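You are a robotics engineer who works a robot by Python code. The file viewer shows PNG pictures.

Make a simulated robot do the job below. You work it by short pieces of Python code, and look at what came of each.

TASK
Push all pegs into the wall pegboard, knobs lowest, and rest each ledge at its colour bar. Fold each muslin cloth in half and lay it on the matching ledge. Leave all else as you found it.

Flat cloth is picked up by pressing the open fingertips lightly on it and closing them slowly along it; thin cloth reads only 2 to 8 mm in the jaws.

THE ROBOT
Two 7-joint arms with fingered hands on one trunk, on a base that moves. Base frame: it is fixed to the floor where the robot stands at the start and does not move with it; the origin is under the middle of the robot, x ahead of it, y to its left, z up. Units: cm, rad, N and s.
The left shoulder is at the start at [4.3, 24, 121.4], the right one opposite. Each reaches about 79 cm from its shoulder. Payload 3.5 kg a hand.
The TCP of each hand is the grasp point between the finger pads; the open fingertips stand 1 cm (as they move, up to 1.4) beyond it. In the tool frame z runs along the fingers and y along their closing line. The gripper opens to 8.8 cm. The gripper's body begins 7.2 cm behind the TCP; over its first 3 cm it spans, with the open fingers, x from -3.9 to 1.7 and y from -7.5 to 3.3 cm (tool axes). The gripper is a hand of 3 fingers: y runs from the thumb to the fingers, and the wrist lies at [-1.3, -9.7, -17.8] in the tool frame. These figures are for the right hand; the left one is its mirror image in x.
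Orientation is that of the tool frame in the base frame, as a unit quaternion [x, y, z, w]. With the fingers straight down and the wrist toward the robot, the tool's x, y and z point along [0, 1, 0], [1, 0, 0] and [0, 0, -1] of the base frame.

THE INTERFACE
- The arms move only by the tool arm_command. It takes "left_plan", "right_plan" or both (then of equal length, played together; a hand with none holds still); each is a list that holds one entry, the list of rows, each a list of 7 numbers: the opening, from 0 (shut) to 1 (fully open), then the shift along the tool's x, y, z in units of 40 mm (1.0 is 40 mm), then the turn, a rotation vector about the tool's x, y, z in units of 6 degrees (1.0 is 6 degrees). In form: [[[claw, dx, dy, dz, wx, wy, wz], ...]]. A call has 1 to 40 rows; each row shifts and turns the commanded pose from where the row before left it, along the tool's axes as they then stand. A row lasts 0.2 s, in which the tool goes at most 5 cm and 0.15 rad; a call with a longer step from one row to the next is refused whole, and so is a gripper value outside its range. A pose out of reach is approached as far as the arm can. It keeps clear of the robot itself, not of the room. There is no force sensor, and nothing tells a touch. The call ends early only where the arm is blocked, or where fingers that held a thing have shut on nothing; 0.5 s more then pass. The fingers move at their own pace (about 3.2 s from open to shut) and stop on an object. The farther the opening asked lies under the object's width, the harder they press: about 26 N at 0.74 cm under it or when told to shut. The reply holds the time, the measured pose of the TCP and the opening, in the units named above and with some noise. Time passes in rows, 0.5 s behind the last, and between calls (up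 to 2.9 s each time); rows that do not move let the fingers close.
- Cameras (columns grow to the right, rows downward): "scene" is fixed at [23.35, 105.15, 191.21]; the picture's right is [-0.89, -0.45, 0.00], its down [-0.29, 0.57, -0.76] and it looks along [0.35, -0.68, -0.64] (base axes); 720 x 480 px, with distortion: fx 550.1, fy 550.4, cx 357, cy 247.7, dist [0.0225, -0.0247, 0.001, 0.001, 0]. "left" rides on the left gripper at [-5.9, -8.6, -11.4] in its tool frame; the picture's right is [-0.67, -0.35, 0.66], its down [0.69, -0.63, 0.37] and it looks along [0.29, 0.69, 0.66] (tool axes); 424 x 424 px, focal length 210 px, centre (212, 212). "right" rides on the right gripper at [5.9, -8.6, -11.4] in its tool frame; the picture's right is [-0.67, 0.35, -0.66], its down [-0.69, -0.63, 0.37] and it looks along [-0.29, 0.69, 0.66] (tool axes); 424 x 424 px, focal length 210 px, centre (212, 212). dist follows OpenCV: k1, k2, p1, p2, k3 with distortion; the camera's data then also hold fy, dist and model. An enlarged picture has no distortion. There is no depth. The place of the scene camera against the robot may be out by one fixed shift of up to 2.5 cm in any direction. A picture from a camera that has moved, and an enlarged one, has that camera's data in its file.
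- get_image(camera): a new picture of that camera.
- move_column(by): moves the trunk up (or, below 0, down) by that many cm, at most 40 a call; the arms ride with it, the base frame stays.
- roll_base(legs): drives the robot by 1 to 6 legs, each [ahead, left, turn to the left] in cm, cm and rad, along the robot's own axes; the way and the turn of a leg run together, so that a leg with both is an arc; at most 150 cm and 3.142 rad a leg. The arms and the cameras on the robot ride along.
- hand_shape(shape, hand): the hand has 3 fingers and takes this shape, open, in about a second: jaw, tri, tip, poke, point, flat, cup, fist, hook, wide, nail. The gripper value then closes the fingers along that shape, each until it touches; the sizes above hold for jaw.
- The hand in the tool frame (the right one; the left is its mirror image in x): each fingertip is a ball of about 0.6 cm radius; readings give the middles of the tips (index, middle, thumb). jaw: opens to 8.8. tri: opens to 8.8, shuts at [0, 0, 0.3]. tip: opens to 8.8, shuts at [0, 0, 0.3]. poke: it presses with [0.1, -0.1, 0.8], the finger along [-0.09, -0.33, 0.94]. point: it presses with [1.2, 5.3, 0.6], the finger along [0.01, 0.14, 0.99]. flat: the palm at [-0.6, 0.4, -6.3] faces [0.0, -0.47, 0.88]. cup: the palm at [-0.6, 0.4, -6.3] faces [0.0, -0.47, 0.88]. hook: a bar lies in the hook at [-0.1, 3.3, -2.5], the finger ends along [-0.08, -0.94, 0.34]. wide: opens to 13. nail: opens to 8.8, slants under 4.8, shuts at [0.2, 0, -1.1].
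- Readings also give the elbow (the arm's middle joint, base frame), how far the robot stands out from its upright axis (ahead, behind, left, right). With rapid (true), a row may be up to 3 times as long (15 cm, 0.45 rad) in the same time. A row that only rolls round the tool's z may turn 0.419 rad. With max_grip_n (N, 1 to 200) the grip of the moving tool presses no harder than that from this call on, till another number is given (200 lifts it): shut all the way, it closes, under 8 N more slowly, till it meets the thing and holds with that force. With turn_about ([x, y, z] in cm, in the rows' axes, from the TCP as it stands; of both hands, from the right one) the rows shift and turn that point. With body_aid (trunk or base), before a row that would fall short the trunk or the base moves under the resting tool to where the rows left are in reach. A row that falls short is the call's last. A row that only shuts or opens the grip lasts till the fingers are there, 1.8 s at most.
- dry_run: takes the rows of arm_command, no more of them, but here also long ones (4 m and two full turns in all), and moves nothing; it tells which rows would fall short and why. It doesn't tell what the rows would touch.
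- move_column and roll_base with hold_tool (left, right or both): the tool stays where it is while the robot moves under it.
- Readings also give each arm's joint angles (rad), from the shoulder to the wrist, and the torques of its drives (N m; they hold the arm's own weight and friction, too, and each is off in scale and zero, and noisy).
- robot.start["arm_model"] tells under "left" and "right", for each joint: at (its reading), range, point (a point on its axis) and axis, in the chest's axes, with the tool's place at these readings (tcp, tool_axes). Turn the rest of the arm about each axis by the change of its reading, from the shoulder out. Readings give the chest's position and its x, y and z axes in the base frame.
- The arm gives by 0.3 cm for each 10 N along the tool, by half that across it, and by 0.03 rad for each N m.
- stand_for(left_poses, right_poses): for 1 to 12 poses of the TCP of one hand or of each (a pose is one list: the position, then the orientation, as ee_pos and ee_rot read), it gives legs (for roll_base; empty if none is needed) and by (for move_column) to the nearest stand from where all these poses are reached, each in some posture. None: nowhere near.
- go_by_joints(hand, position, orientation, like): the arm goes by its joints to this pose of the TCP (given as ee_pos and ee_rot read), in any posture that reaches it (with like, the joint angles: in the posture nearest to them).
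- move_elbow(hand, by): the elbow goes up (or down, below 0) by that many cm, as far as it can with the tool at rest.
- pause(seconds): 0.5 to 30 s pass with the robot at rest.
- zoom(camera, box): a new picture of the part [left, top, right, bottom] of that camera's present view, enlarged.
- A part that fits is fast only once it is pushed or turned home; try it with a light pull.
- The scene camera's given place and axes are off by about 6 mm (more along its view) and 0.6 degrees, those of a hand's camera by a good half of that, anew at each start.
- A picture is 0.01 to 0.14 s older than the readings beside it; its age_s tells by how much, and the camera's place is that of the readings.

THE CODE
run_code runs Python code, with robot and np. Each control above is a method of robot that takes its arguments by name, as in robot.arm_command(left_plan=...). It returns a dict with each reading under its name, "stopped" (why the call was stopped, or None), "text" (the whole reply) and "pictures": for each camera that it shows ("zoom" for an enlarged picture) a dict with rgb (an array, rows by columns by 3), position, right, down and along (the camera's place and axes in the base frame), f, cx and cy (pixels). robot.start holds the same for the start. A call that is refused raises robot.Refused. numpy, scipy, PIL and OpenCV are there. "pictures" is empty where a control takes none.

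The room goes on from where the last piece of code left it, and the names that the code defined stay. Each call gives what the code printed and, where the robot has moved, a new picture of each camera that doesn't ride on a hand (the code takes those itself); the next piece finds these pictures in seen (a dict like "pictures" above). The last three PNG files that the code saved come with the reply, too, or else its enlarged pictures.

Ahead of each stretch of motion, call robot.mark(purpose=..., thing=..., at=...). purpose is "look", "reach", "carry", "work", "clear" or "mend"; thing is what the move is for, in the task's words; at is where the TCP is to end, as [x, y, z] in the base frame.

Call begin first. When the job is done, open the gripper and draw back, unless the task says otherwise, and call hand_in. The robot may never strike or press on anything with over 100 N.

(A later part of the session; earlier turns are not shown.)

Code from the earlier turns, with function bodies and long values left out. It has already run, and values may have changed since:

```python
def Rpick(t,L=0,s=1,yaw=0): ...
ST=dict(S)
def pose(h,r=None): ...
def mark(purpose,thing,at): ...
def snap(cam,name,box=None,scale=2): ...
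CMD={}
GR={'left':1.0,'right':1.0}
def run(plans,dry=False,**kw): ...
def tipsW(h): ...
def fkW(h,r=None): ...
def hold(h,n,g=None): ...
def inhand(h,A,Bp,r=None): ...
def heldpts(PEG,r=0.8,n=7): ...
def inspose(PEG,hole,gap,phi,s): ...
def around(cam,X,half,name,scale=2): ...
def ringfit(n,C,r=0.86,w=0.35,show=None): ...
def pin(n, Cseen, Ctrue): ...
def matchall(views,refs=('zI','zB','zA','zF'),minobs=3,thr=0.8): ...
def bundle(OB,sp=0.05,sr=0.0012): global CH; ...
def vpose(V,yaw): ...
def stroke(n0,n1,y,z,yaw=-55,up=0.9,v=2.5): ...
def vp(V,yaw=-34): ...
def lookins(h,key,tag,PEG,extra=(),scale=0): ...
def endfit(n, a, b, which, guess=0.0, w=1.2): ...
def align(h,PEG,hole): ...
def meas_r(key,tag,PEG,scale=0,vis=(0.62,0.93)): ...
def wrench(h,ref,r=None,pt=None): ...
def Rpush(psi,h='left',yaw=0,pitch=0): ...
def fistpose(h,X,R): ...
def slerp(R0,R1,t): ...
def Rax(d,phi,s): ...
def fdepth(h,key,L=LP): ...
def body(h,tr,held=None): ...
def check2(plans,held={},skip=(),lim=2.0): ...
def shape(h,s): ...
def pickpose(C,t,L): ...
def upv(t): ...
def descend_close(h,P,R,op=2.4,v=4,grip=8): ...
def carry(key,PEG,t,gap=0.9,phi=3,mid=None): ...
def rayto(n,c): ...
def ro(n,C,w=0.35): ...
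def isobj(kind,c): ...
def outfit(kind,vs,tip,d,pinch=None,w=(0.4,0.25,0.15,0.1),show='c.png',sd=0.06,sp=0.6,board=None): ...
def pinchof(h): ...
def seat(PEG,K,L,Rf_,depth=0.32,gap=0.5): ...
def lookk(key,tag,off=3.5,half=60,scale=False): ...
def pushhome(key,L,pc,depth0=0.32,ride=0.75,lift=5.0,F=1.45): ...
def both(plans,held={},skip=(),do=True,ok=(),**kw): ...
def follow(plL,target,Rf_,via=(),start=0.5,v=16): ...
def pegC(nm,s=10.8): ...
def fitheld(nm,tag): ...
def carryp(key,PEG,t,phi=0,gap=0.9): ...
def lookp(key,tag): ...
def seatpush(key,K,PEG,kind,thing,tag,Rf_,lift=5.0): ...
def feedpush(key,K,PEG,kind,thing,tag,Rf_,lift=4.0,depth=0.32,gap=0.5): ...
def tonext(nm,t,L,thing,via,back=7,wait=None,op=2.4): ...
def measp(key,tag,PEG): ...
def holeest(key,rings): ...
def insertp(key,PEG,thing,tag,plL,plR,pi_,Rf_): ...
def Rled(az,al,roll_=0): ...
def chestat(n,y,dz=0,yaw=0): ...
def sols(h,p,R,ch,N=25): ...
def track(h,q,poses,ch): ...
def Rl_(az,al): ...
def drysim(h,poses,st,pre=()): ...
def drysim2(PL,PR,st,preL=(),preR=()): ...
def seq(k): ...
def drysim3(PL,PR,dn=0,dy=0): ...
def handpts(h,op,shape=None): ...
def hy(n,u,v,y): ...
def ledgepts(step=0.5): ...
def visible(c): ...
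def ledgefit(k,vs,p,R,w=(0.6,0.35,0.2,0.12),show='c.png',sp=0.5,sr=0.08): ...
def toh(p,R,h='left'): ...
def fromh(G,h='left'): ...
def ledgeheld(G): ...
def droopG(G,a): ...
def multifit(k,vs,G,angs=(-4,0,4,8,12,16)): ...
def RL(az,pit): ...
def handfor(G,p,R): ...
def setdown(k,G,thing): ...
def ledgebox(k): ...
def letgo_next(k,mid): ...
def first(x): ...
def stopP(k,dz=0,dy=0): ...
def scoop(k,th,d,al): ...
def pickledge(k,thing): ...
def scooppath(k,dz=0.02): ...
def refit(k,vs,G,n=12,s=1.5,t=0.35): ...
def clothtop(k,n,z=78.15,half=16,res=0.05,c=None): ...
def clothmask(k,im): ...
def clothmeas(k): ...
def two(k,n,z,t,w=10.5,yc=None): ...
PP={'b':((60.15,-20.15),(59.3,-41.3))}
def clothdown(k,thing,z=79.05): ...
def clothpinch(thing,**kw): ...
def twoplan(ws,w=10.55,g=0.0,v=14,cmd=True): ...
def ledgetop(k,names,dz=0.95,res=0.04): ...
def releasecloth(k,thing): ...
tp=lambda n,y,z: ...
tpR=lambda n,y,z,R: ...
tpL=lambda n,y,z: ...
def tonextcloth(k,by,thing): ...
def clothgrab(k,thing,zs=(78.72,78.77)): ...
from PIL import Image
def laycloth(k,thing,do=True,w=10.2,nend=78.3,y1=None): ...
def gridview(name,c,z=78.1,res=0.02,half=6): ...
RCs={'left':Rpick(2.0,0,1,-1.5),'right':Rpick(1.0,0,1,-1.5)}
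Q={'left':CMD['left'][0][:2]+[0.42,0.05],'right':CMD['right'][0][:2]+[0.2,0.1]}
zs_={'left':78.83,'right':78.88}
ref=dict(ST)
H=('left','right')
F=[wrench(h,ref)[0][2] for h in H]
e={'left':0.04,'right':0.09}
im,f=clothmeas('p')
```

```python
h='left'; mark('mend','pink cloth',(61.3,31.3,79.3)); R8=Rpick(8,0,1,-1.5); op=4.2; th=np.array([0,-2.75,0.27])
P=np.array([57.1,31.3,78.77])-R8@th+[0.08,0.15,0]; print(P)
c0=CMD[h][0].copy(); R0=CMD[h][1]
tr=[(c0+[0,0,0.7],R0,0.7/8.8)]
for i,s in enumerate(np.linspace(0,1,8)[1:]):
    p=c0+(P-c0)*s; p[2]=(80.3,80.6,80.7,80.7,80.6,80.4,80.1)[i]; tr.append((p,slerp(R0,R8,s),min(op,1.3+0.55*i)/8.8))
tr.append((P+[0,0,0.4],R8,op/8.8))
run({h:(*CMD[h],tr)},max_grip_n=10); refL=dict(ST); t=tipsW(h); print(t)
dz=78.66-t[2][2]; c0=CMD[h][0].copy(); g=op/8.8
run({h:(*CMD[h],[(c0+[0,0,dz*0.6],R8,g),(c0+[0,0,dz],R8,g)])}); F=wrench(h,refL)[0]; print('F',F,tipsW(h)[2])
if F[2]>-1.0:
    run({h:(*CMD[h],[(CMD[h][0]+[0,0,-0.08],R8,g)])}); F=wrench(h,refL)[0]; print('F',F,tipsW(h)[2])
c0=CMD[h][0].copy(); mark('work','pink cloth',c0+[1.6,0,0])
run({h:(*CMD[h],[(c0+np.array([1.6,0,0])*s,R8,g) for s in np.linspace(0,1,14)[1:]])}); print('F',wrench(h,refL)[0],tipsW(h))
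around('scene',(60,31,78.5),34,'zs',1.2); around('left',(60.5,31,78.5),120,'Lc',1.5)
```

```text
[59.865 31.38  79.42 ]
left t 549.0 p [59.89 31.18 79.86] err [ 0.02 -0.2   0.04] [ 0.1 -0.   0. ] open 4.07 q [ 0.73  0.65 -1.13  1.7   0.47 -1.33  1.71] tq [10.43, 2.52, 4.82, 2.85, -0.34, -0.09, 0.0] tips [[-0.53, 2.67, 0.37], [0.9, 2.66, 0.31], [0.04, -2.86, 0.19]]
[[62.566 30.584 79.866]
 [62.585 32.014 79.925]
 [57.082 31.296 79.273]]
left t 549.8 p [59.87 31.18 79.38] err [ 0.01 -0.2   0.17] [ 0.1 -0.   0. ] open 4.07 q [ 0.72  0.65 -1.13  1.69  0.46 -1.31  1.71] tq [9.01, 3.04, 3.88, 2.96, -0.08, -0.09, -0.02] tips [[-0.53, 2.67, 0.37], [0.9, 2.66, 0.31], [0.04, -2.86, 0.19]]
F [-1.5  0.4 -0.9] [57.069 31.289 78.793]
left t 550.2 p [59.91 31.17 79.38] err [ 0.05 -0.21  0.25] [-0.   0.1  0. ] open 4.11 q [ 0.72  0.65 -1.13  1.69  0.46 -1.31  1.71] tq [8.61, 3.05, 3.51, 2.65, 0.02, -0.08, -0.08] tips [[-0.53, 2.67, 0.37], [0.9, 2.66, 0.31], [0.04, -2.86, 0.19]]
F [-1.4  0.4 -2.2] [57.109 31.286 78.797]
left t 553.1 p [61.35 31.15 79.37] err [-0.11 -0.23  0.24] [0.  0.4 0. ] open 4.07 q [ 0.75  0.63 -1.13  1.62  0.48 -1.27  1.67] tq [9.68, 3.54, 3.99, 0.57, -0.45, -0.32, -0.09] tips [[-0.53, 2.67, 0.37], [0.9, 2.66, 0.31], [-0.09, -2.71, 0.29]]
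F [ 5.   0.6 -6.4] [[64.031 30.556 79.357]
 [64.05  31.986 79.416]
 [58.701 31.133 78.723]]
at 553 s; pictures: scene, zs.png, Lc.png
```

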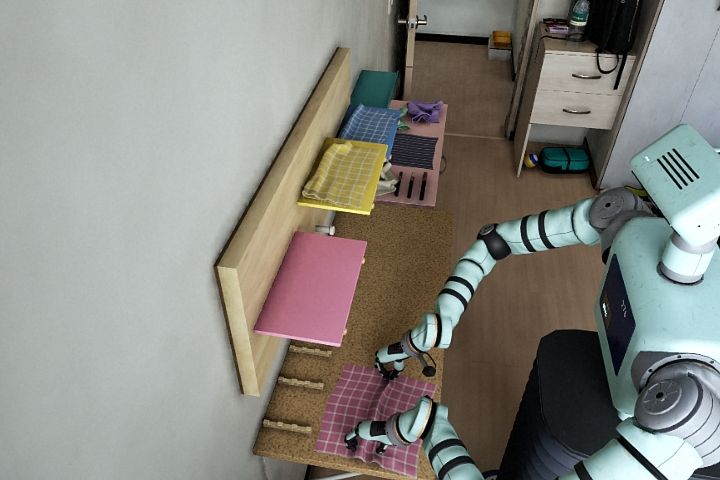

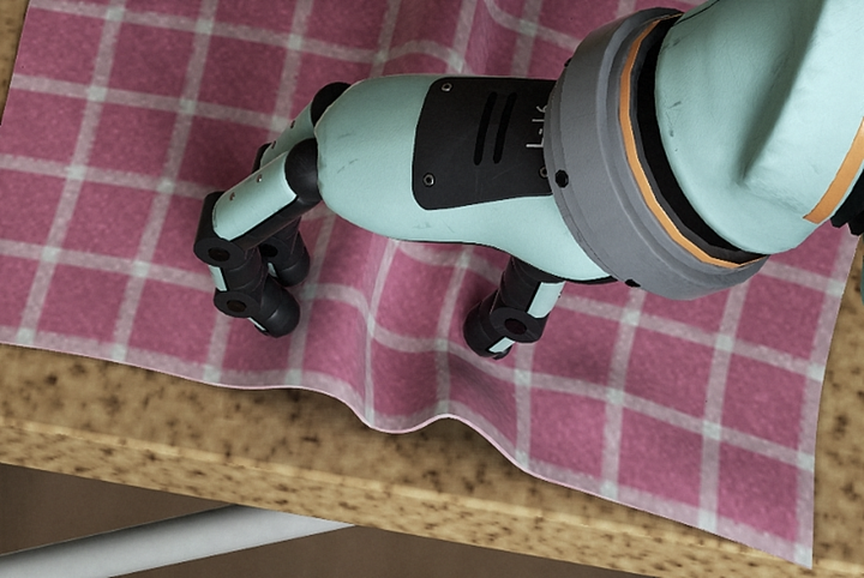

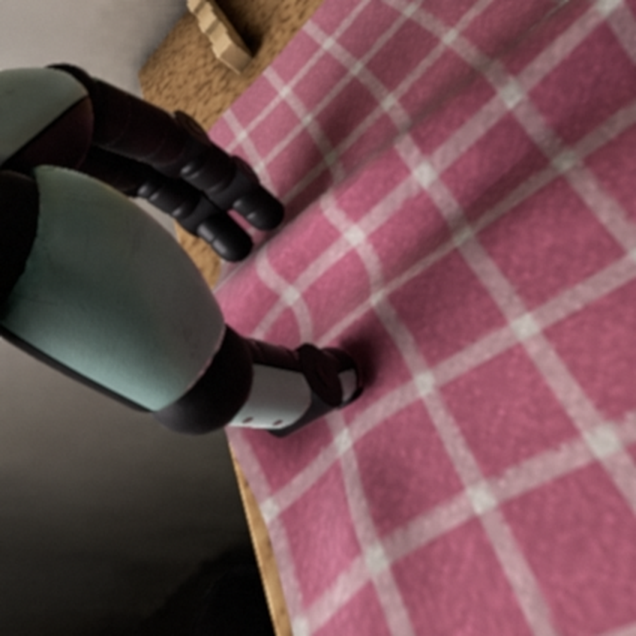

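```python
h='left'; th=np.array([0,-2.75,0.27]); T=CMD[h][0]+R8@th; R2=Rpick(1.5,0,1,-1.5)
tr=[(T-Rpick(t_,0,1,-1.5)@th+[0,0,u],Rpick(t_,0,1,-1.5),g) for t_,u in((6,0.02),(4,0.02),(2.5,0.0),(1.5,0.0))]
run({h:(*CMD[h],tr)}); print('F',wrench(h,refL)[0],tipsW(h))
around('scene',(60,31,78.5),30,'zs',1.2); around('left',(60.5,31,78.5),120,'Lc',1.5)
```

```text
left t 554.4 p [61.48 31.09 79.02] err [-0.05 -0.29  0.2 ] [ 0.2  0.2 -0.2] open 4.07 q [ 0.81  0.63 -1.14  1.57  0.65 -1.28  1.61] tq [9.19, 3.85, 3.58, 1.19, -0.35, -0.23, -0.06] tips [[-0.53, 2.67, 0.37], [0.9, 2.66, 0.31], [0.03, -2.72, 0.24]]
F [ 3.   0.5 -5.8] [[64.137 30.478 78.711]
 [64.167 31.907 78.774]
 [58.764 31.195 78.717]]
at 554 s; pictures: scene, zs.png, Lc.png
```

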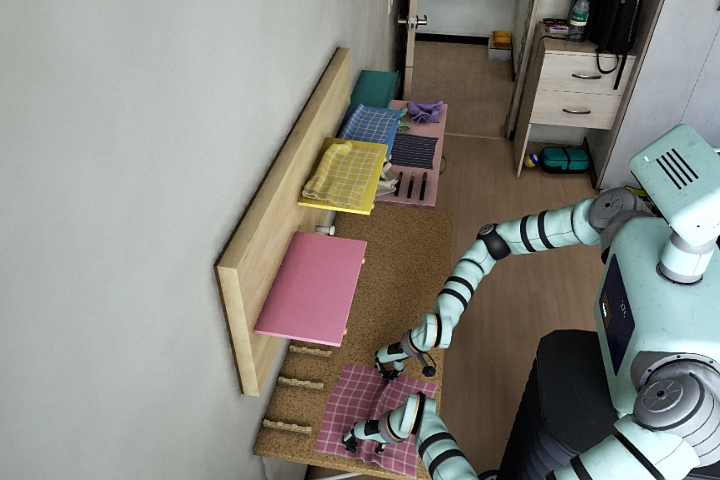

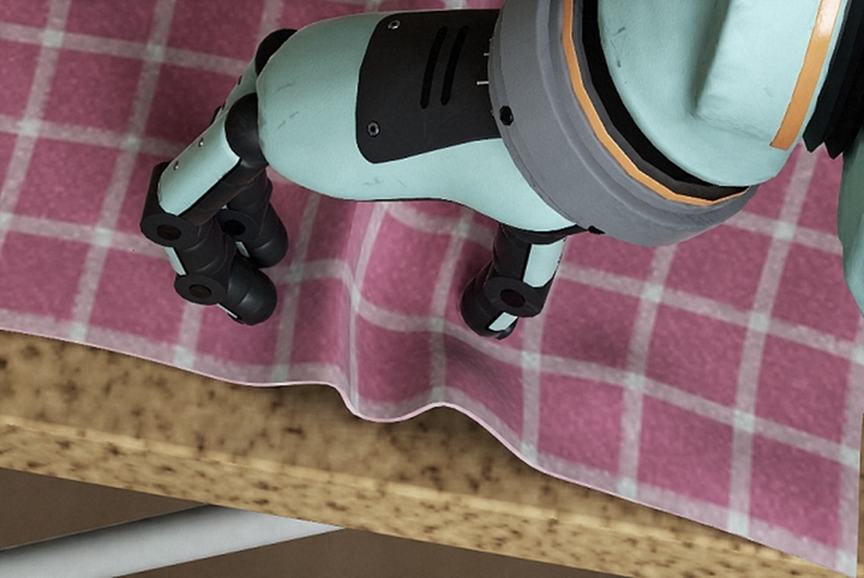

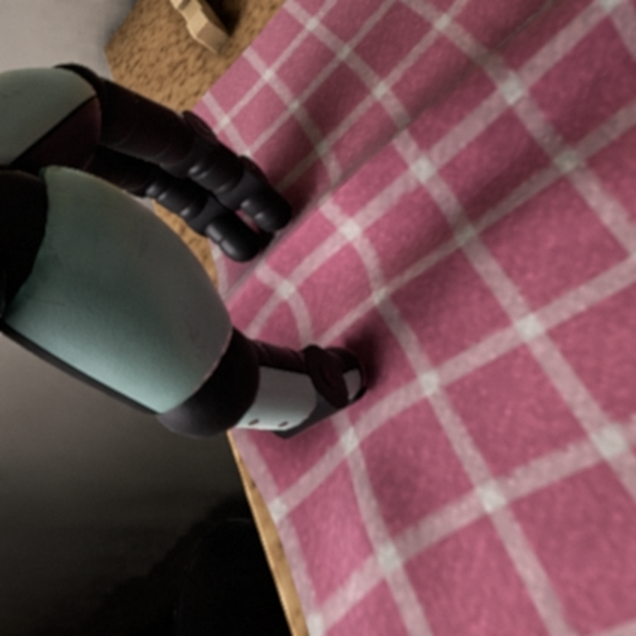

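```python
h='left'; c0=CMD[h][0].copy(); mark('work','pink cloth',c0)
run({h:(*CMD[h],[(c0+[-0.1*i,0,0.02-0.012*i],R2,0.0) for i in range(1,8)])},max_grip_n=6.5); print('F',wrench(h,refL)[0],tipsW(h))
around('scene',(60,31,78.5),26,'zs',1.2); around('left',(60.5,31,78.5),100,'Lc',1.5)
```

```text
left t 556.3 p [60.98 31.16 79.04] err [ 0.16 -0.21  0.28] [ 0.2 -0.3 -0.2] open 1.66 q [ 0.8   0.63 -1.14  1.6   0.64 -1.3   1.62] tq [7.69, 3.29, 2.45, 2.04, 0.16, -0.08, 0.02] tips [[-0.43, 1.02, 0.29], [0.92, 0.53, 0.32], [0.05, -2.41, 0.17]]
F [-0.  -0.1 -6.2] [[61.993 30.705 78.781]
 [61.544 32.069 78.741]
 [58.576 31.285 78.793]]
at 557 s; pictures: scene, zs.png, Lc.png
```

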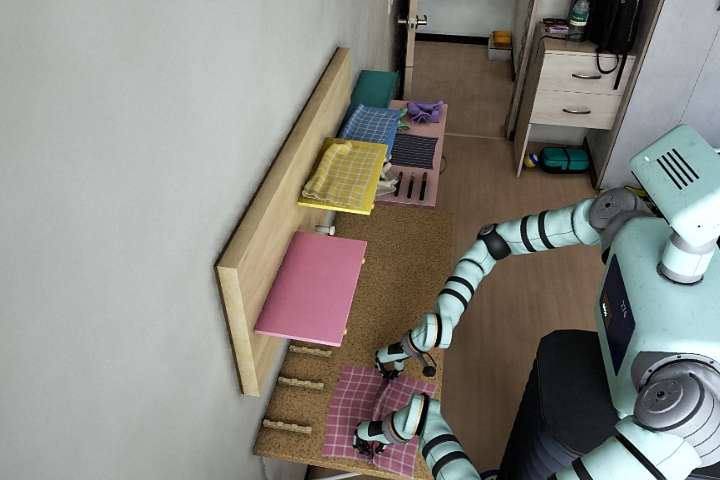

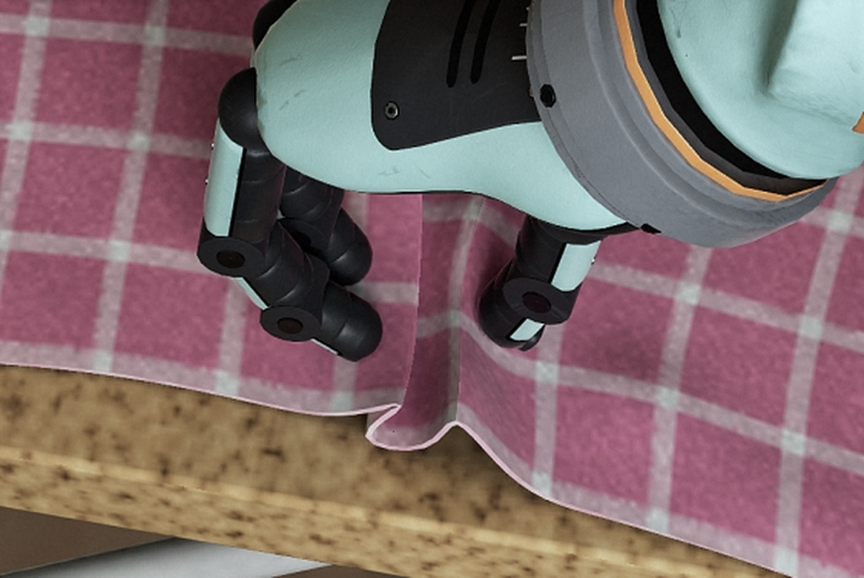

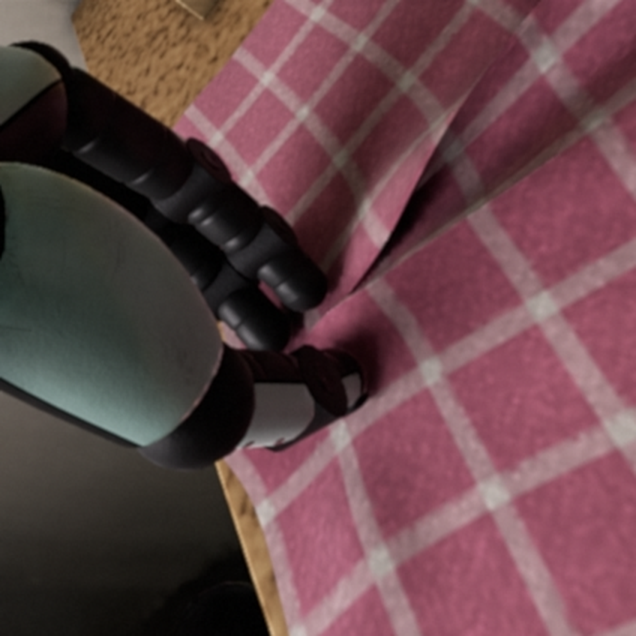

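```python
h='left'; c0=CMD[h][0].copy()
run({h:(*CMD[h],[(c0+[0.1*i,0,0.025*min(i,4)],R2,0.0) for i in range(1,7)])},max_grip_n=7.5); print('F',wrench(h,refL)[0],tipsW(h))
around('scene',(60,31,78.5),26,'zs',1.2); around('left',(60.5,31,78.5),100,'Lc',1.5)
```

```text
left t 558.5 p [61.34 31.12 79.05] err [-0.08 -0.26  0.19] [ 0.1  0.  -0.2] open 0.07 q [ 0.81  0.63 -1.14  1.58  0.65 -1.28  1.61] tq [9.75, 3.83, 3.84, 0.62, -0.33, -0.27, -0.07] tips [[-0.55, -0.01, 0.14], [0.88, -0.33, 0.3], [-0.22, -1.54, 0.25]]
F [ 3.5  0.6 -6.2] [[61.316 30.567 78.909]
 [61.043 32.006 78.743]
 [59.8   30.942 78.76 ]]
at 558 s; pictures: scene, zs.png, Lc.png
```

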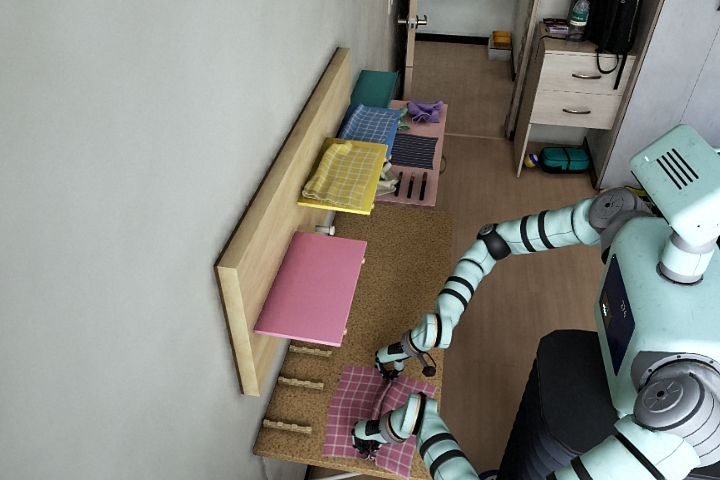

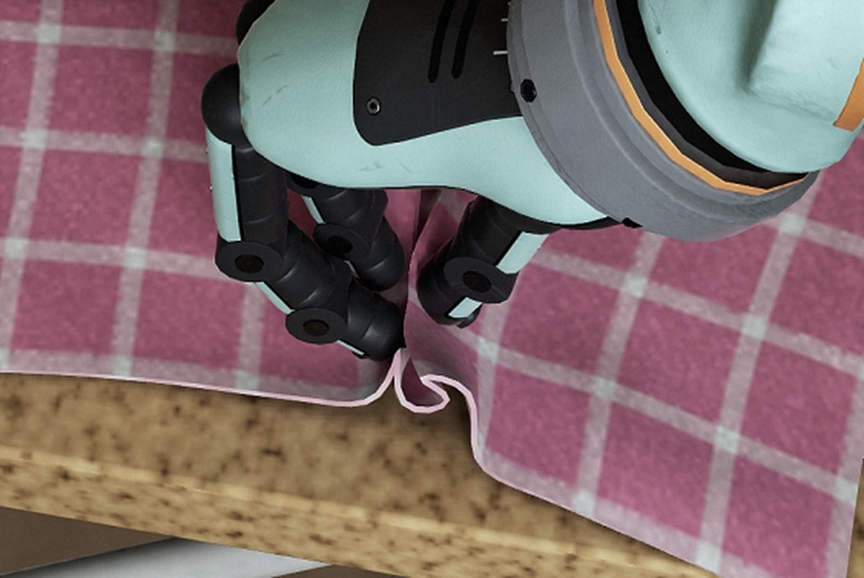

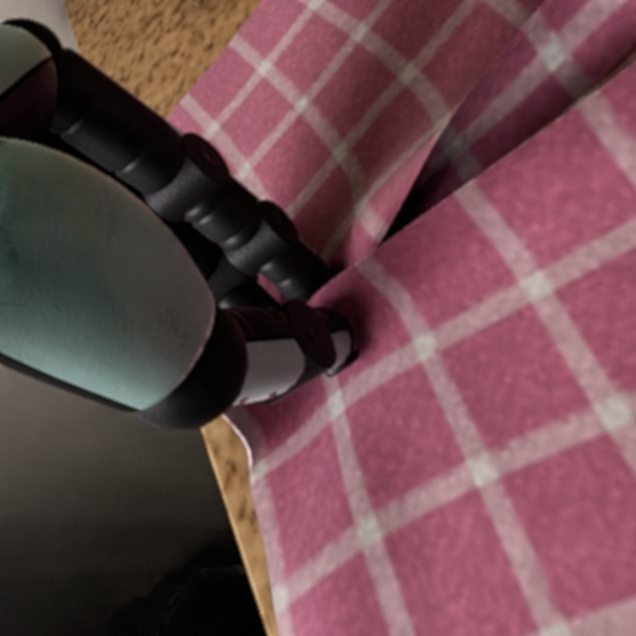

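```python
mark('carry','pink cloth',(60.2,31.0,95))
pl={}
for h,dy in(('left',-0.15),('right',0.1)):
    p0,R0=CMD[h]; pl[h]=(p0,R0,[(p0+[0,dy*min(1,dz/2),dz],R0,0.0) for dz in(0.1,0.2,0.5,1.0,1.7,2.5,3.3,4.0)])
r=run(pl,max_grip_n=10)
around('scene',(59.5,22,80),62,'zs',1.5); around('left',pose('left')[0],110,'Lc',1.5); around('right',pose('right')[0],110,'Rc',1.5)
```

```text
left t 560.5 p [61.42 31.02 82.87] err [ 0.   -0.21  0.01] [ 0.1 -0.2 -0.2] open 0.0 q [ 0.83  0.67 -1.09  1.69  0.74 -1.4   1.62] tq [11.7, 3.67, 5.36, 3.13, -0.27, -0.07, -0.01] tips [[-0.59, 0.07, 0.32], [0.86, -0.39, 0.13], [-0.18, -1.07, 0.22]]
right t 560.5 p [59.53 11.42 82.91] err [-0.02 -0.13 -0.01] [ 0.1 -0.1 -0.1] open 0.0 q [ 0.9   0.59 -1.19  1.7   0.77 -1.54  1.84] tq [11.52, 2.22, 4.79, 2.51, -0.33, -0.05, 0.07] tips [[0.5, -0.29, 0.2], [-1.09, -0.27, 0.24], [0.03, -1.23, 0.28]]
at 560 s; pictures: scene, zs.png, Lc.png, Rc.png
```

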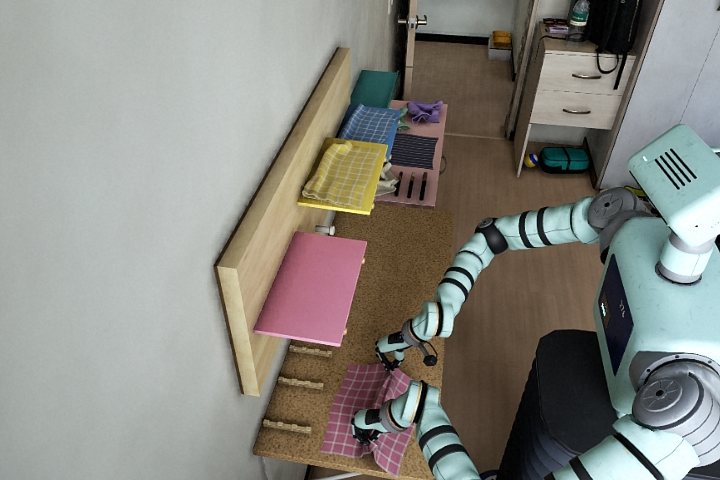

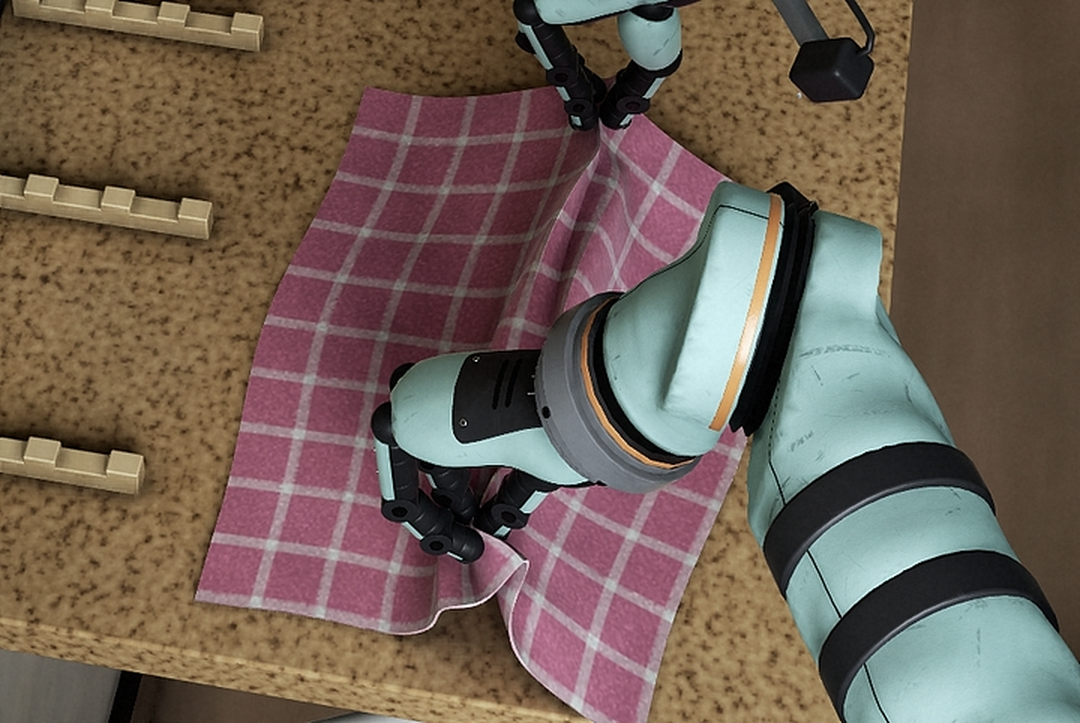

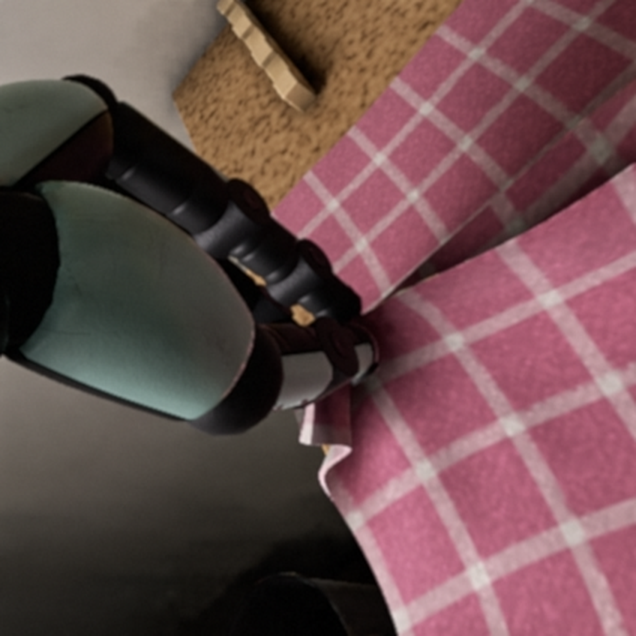

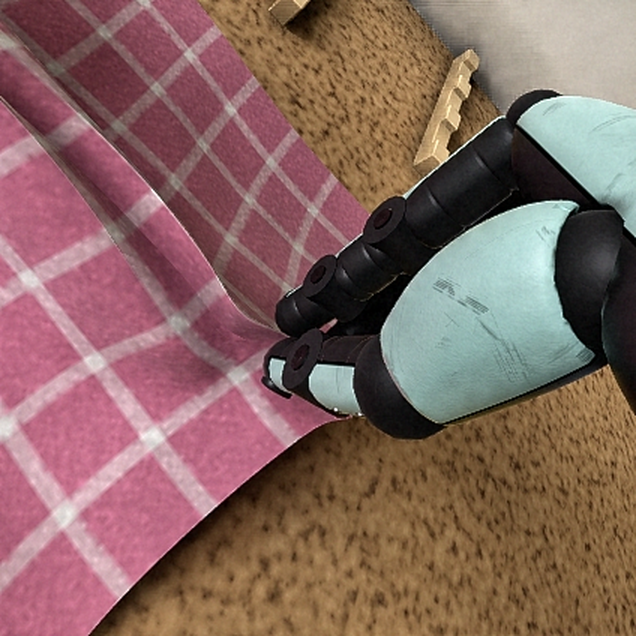

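```python
around('scene',(61,32,81.5),22,'zs',1.5); around('left',pose('left')[0]+[1,-2,-0.5],60,'Lc',2); snap('right','Rc'); print(tipsW('left'))
p=pose('left')[0]; around('right',p+[-0.5,0,-1],45,'Rz',2)
```

```text
[[61.486 30.426 82.551]
 [61.063 31.889 82.73 ]
 [60.356 30.869 82.619]]
at 560 s; pictures: Lc.png, Rc.png, Rz.png
```

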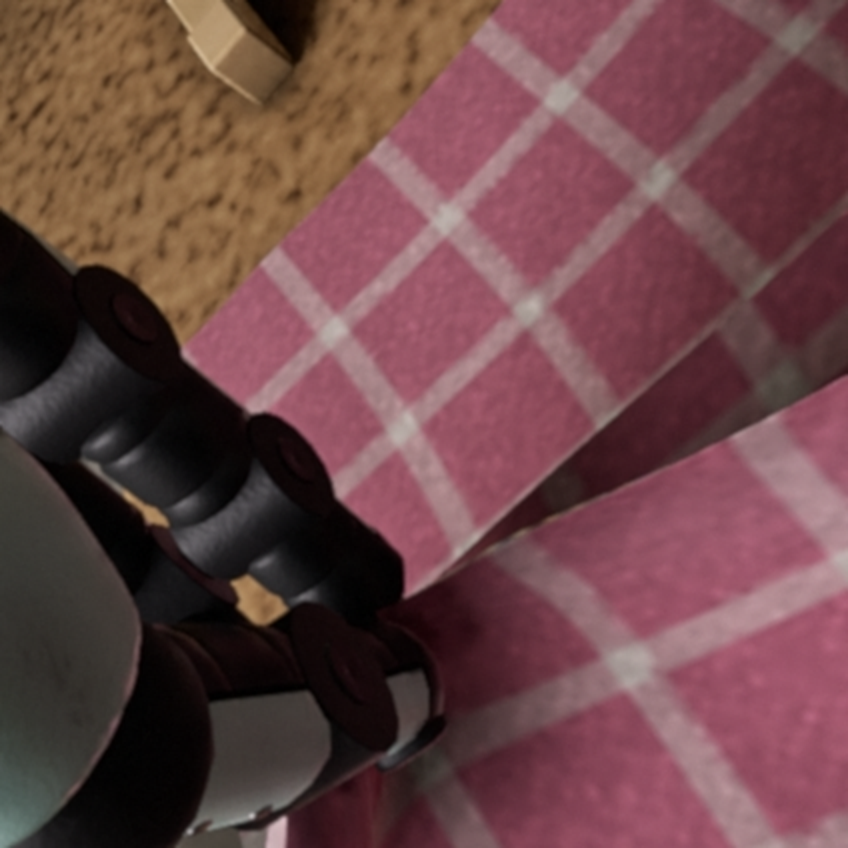

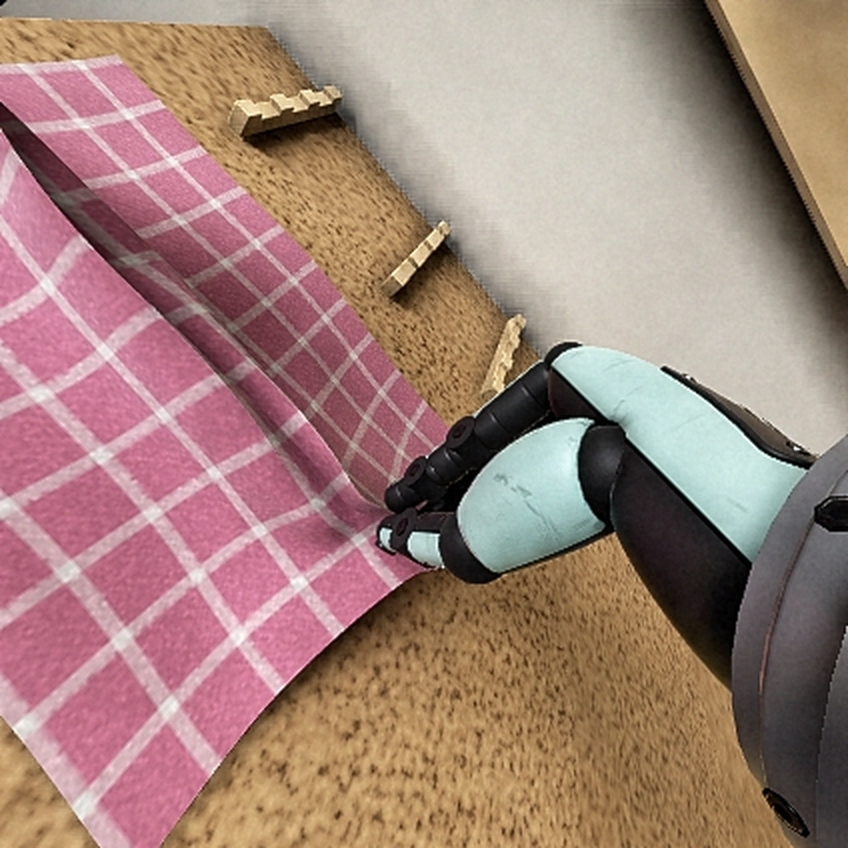

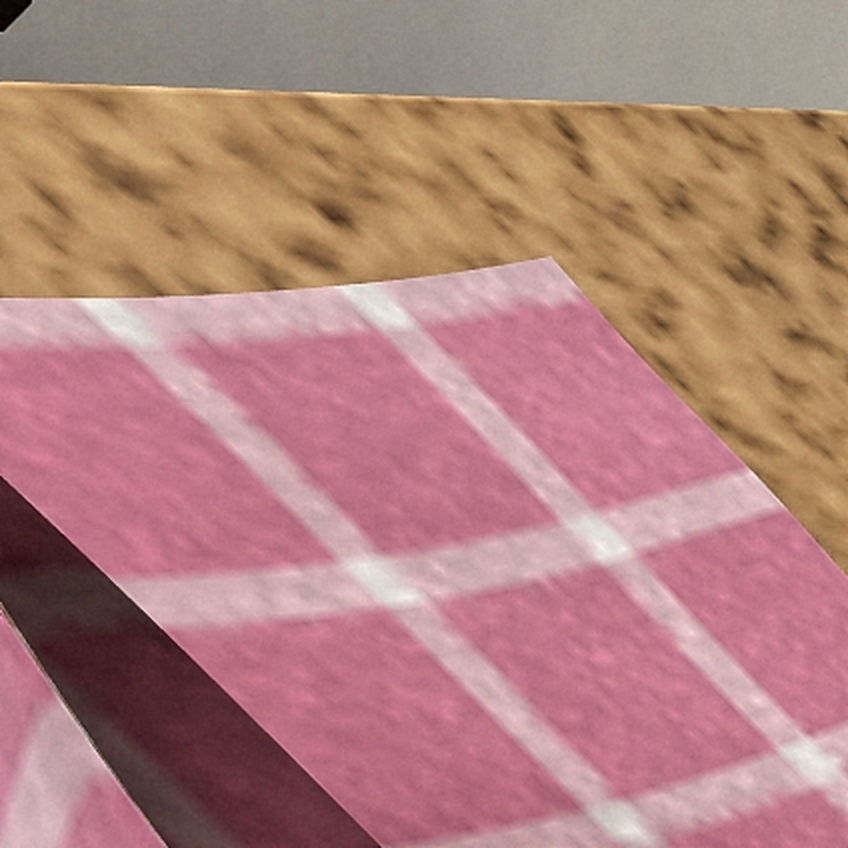

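View /workdir/runs/start0/zs.png

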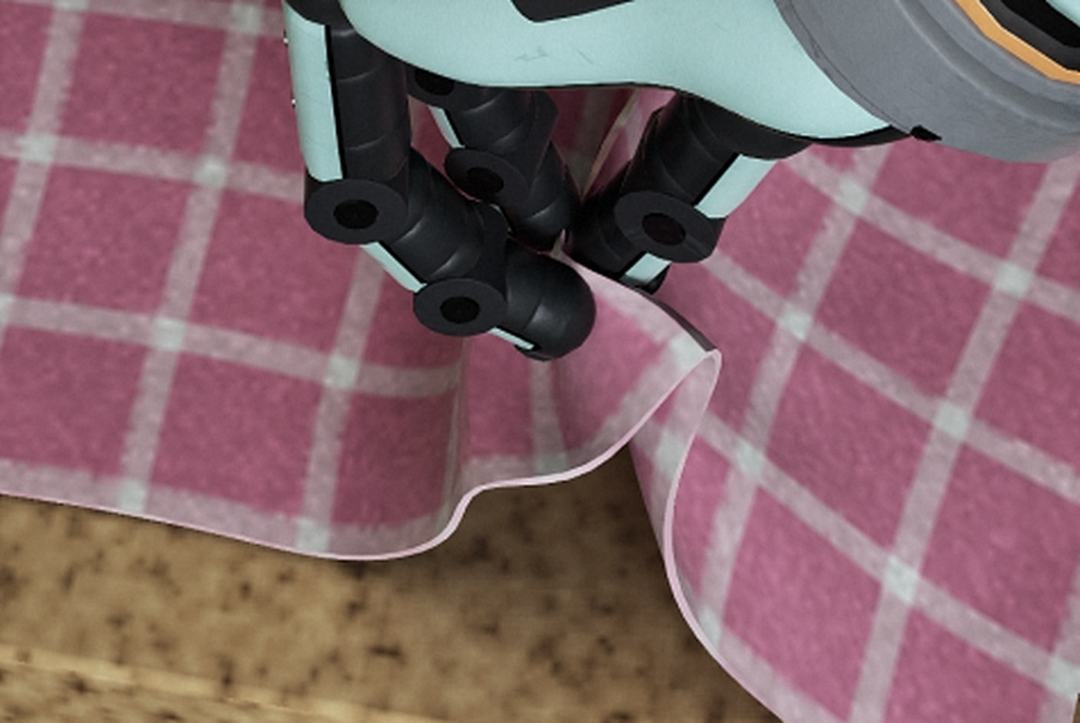

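```python
h='left'; c0=CMD[h][0].copy(); mark('mend','pink cloth',c0)
run({h:(*CMD[h],[(c0+[0,0,-0.5],R2,0.0),(c0+[0,0,-0.9],R2,0.8/8.8),(c0+[0,0,-0.9],R2,1.4/8.8),(c0+[0,0,-0.7],R2,2.0/8.8),(c0+[0,0,-0.4],R2,2.6/8.8),(c0+[0,0,-0.1],R2,3.2/8.8),(c0+[0,0,0.1],R2,3.8/8.8),(c0+[0,0,0.2],R2,4.2/8.8)])},max_grip_n=10)
around('scene',(60.5,31,79.5),34,'zs',1.2); snap('left','Lc')
im,f=clothmeas('p'); Image.fromarray(im).resize((1024,1024),Image.BICUBIC).save('top.png'); print(tipsW(h))
```

```text
left t 562.8 p [61.46 30.96 83.03] err [ 0.04 -0.26 -0.03] [ 0.1 -0.2 -0.2] open 4.11 q [ 0.84  0.67 -1.1   1.69  0.75 -1.4   1.63] tq [11.28, 3.7, 5.11, 2.57, -0.36, -0.06, -0.04] tips [[-0.48, 2.61, 0.25], [0.89, 2.65, 0.22], [0.04, -2.75, 0.19]]
[[64.061 30.408 82.854]
 [64.14  31.777 82.888]
 [58.719 31.085 82.761]]
at 563 s; pictures: scene, zs.png, Lc.png, top.png
```

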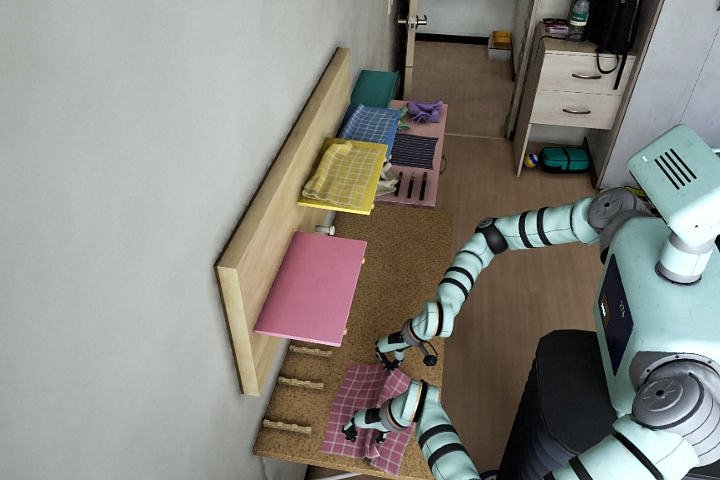

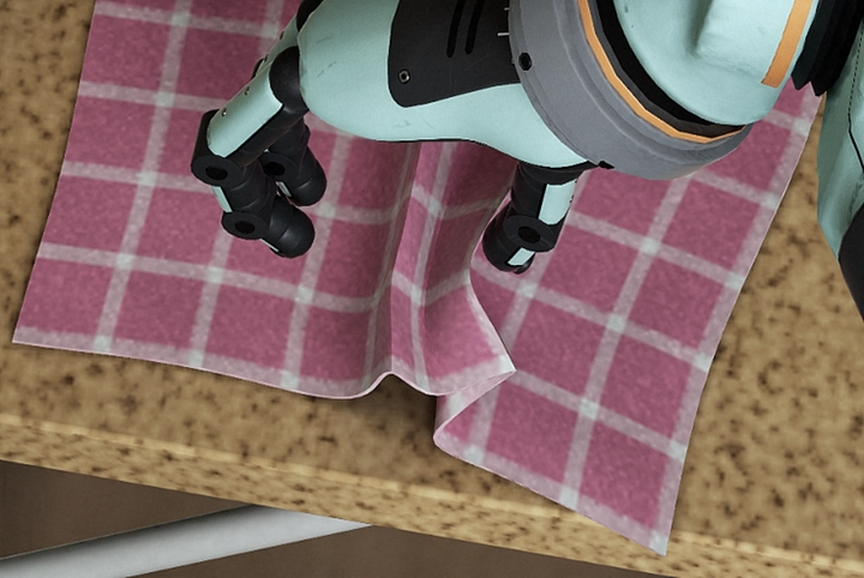

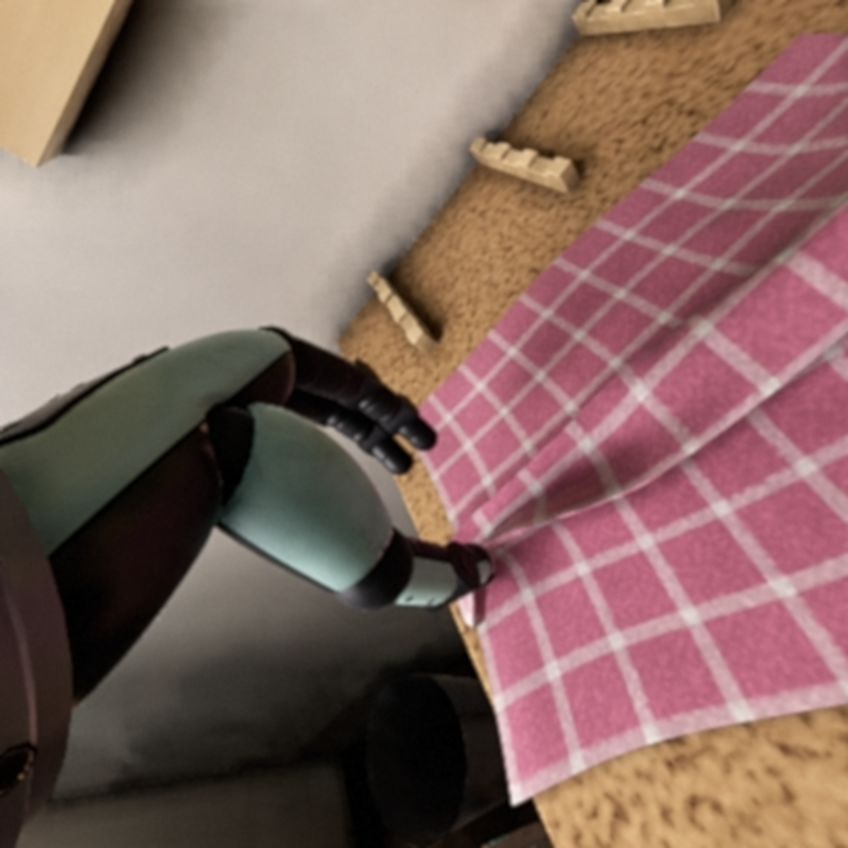

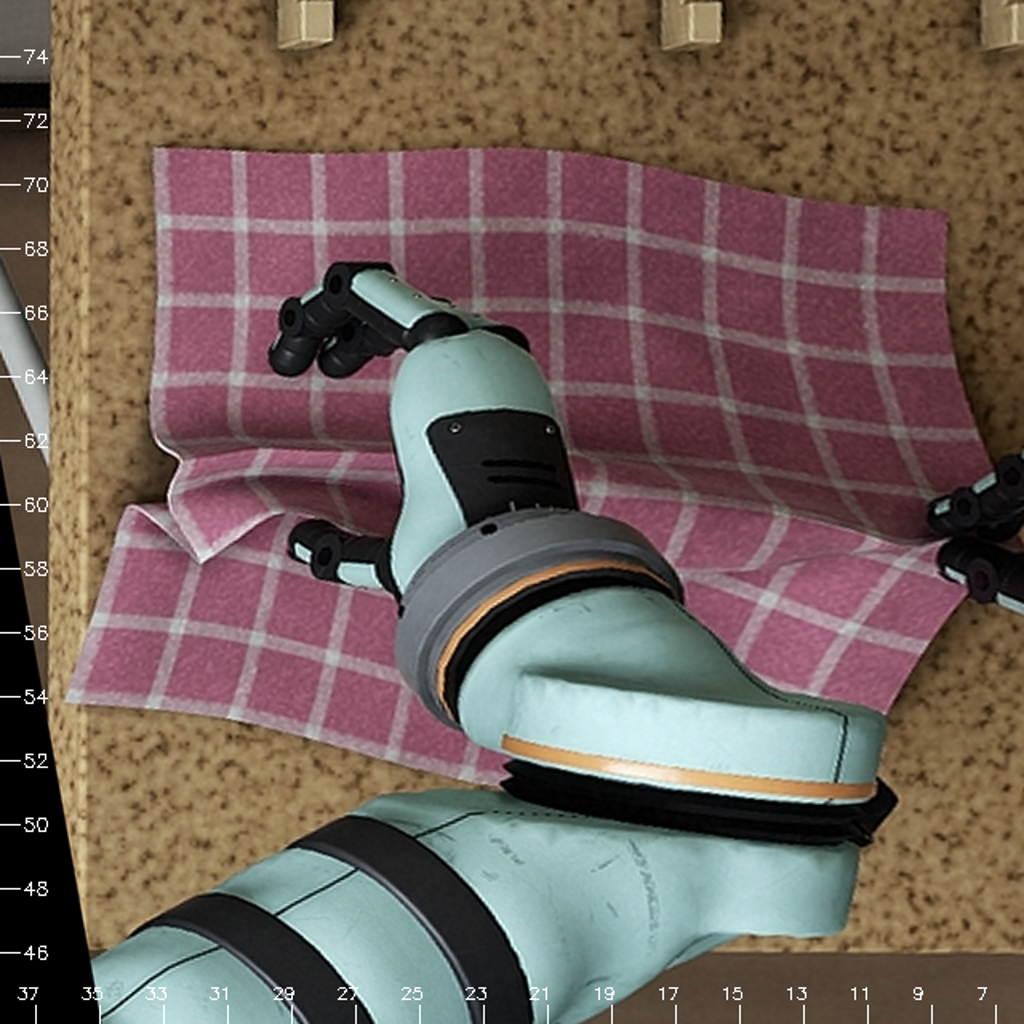

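```python
h='left'; R6=Rpick(6,0,1,-1.5); op=7.6; g=op/8.8; th=np.array([0,-4.45,0.17])
P=np.array([56.7,31.6,78.77])-R6@th+[0.0,0.22,0]; print(P)
mark('mend','pink cloth',P-[4.3,0,0]); c0=CMD[h][0].copy()
tr=[]
for i,s in enumerate(np.linspace(0,1,8)[1:]):
    p=c0+(P-c0)*s; p[2]=(83.1,83.1,83.0,82.7,82.1,81.3,80.5)[i]; tr.append((p,slerp(R2,R6,s),min(op,4.8+0.58*i)/8.8))
tr.append((P+[0,0,0.45],R6,g))
run({h:(*CMD[h],tr)},max_grip_n=10); refL=dict(ST); t=tipsW(h); print(t)
dz=78.58-t[2][2]; c0=CMD[h][0].copy()
run({h:(*CMD[h],[(c0+[0,0,dz*0.6],R6,g),(c0+[0,0,dz],R6,g)])}); F=wrench(h,refL)[0]; print('F',F,tipsW(h)[2])
c0=CMD[h][0].copy()
run({h:(*CMD[h],[(c0+np.array([-3.2,-0.2,0])*s,R6,g) for s in np.linspace(0,1,18)[1:]])}); print('F',wrench(h,refL)[0],tipsW(h))
around('scene',(59.5,31,79.5),36,'zs',1.2); snap('left','Lc')
im,f=clothmeas('p'); Image.fromarray(im).resize((1024,1024),Image.BICUBIC).save('top.png')
```

```text
[61.106 31.705 79.404]
left t 564.8 p [61.15 31.48 79.86] err [ 0.04 -0.23  0.01] [ 0.2  0.1 -0.1] open 7.4 q [ 0.77  0.65 -1.13  1.65  0.54 -1.3   1.66] tq [10.33, 2.69, 4.96, 3.19, -0.33, -0.1, 0.0] tips [[-0.56, 4.45, 0.24], [0.88, 4.39, 0.26], [0.07, -4.48, 0.19]]
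[[65.579 30.79  80.078]
 [65.563 32.231 80.057]
 [56.713 31.678 79.21 ]]
left t 565.6 p [61.14 31.46 79.3 ] err [ 0.03 -0.25  0.08] [ 0.2  0.2 -0.1] open 7.4 q [ 0.76  0.64 -1.13  1.63  0.53 -1.28  1.66] tq [9.52, 2.97, 3.89, 2.57, -0.05, -0.08, -0.09] tips [[-0.56, 4.33, 0.22], [0.88, 4.39, 0.26], [0.07, -4.48, 0.19]]
F [-0.   0.  -2.8] [56.706 31.659 78.662]
left t 569.4 p [57.97 31.25 79.32] err [ 0.07 -0.25  0.1 ] [ 0.2  0.2 -0.1] open 7.55 q [ 0.7   0.67 -1.13  1.75  0.5  -1.37  1.72] tq [6.83, 2.23, 2.77, 3.28, 0.39, 0.02, -0.03] tips [[-0.56, 4.33, 0.22], [0.88, 4.39, 0.26], [0.02, -4.61, 0.15]]
F [-3.1 -0.1 -3.3] [[62.285 30.569 79.533]
 [62.39  32.007 79.505]
 [53.403 31.407 78.709]]
at 569 s; pictures: scene, zs.png, Lc.png, top.png
```

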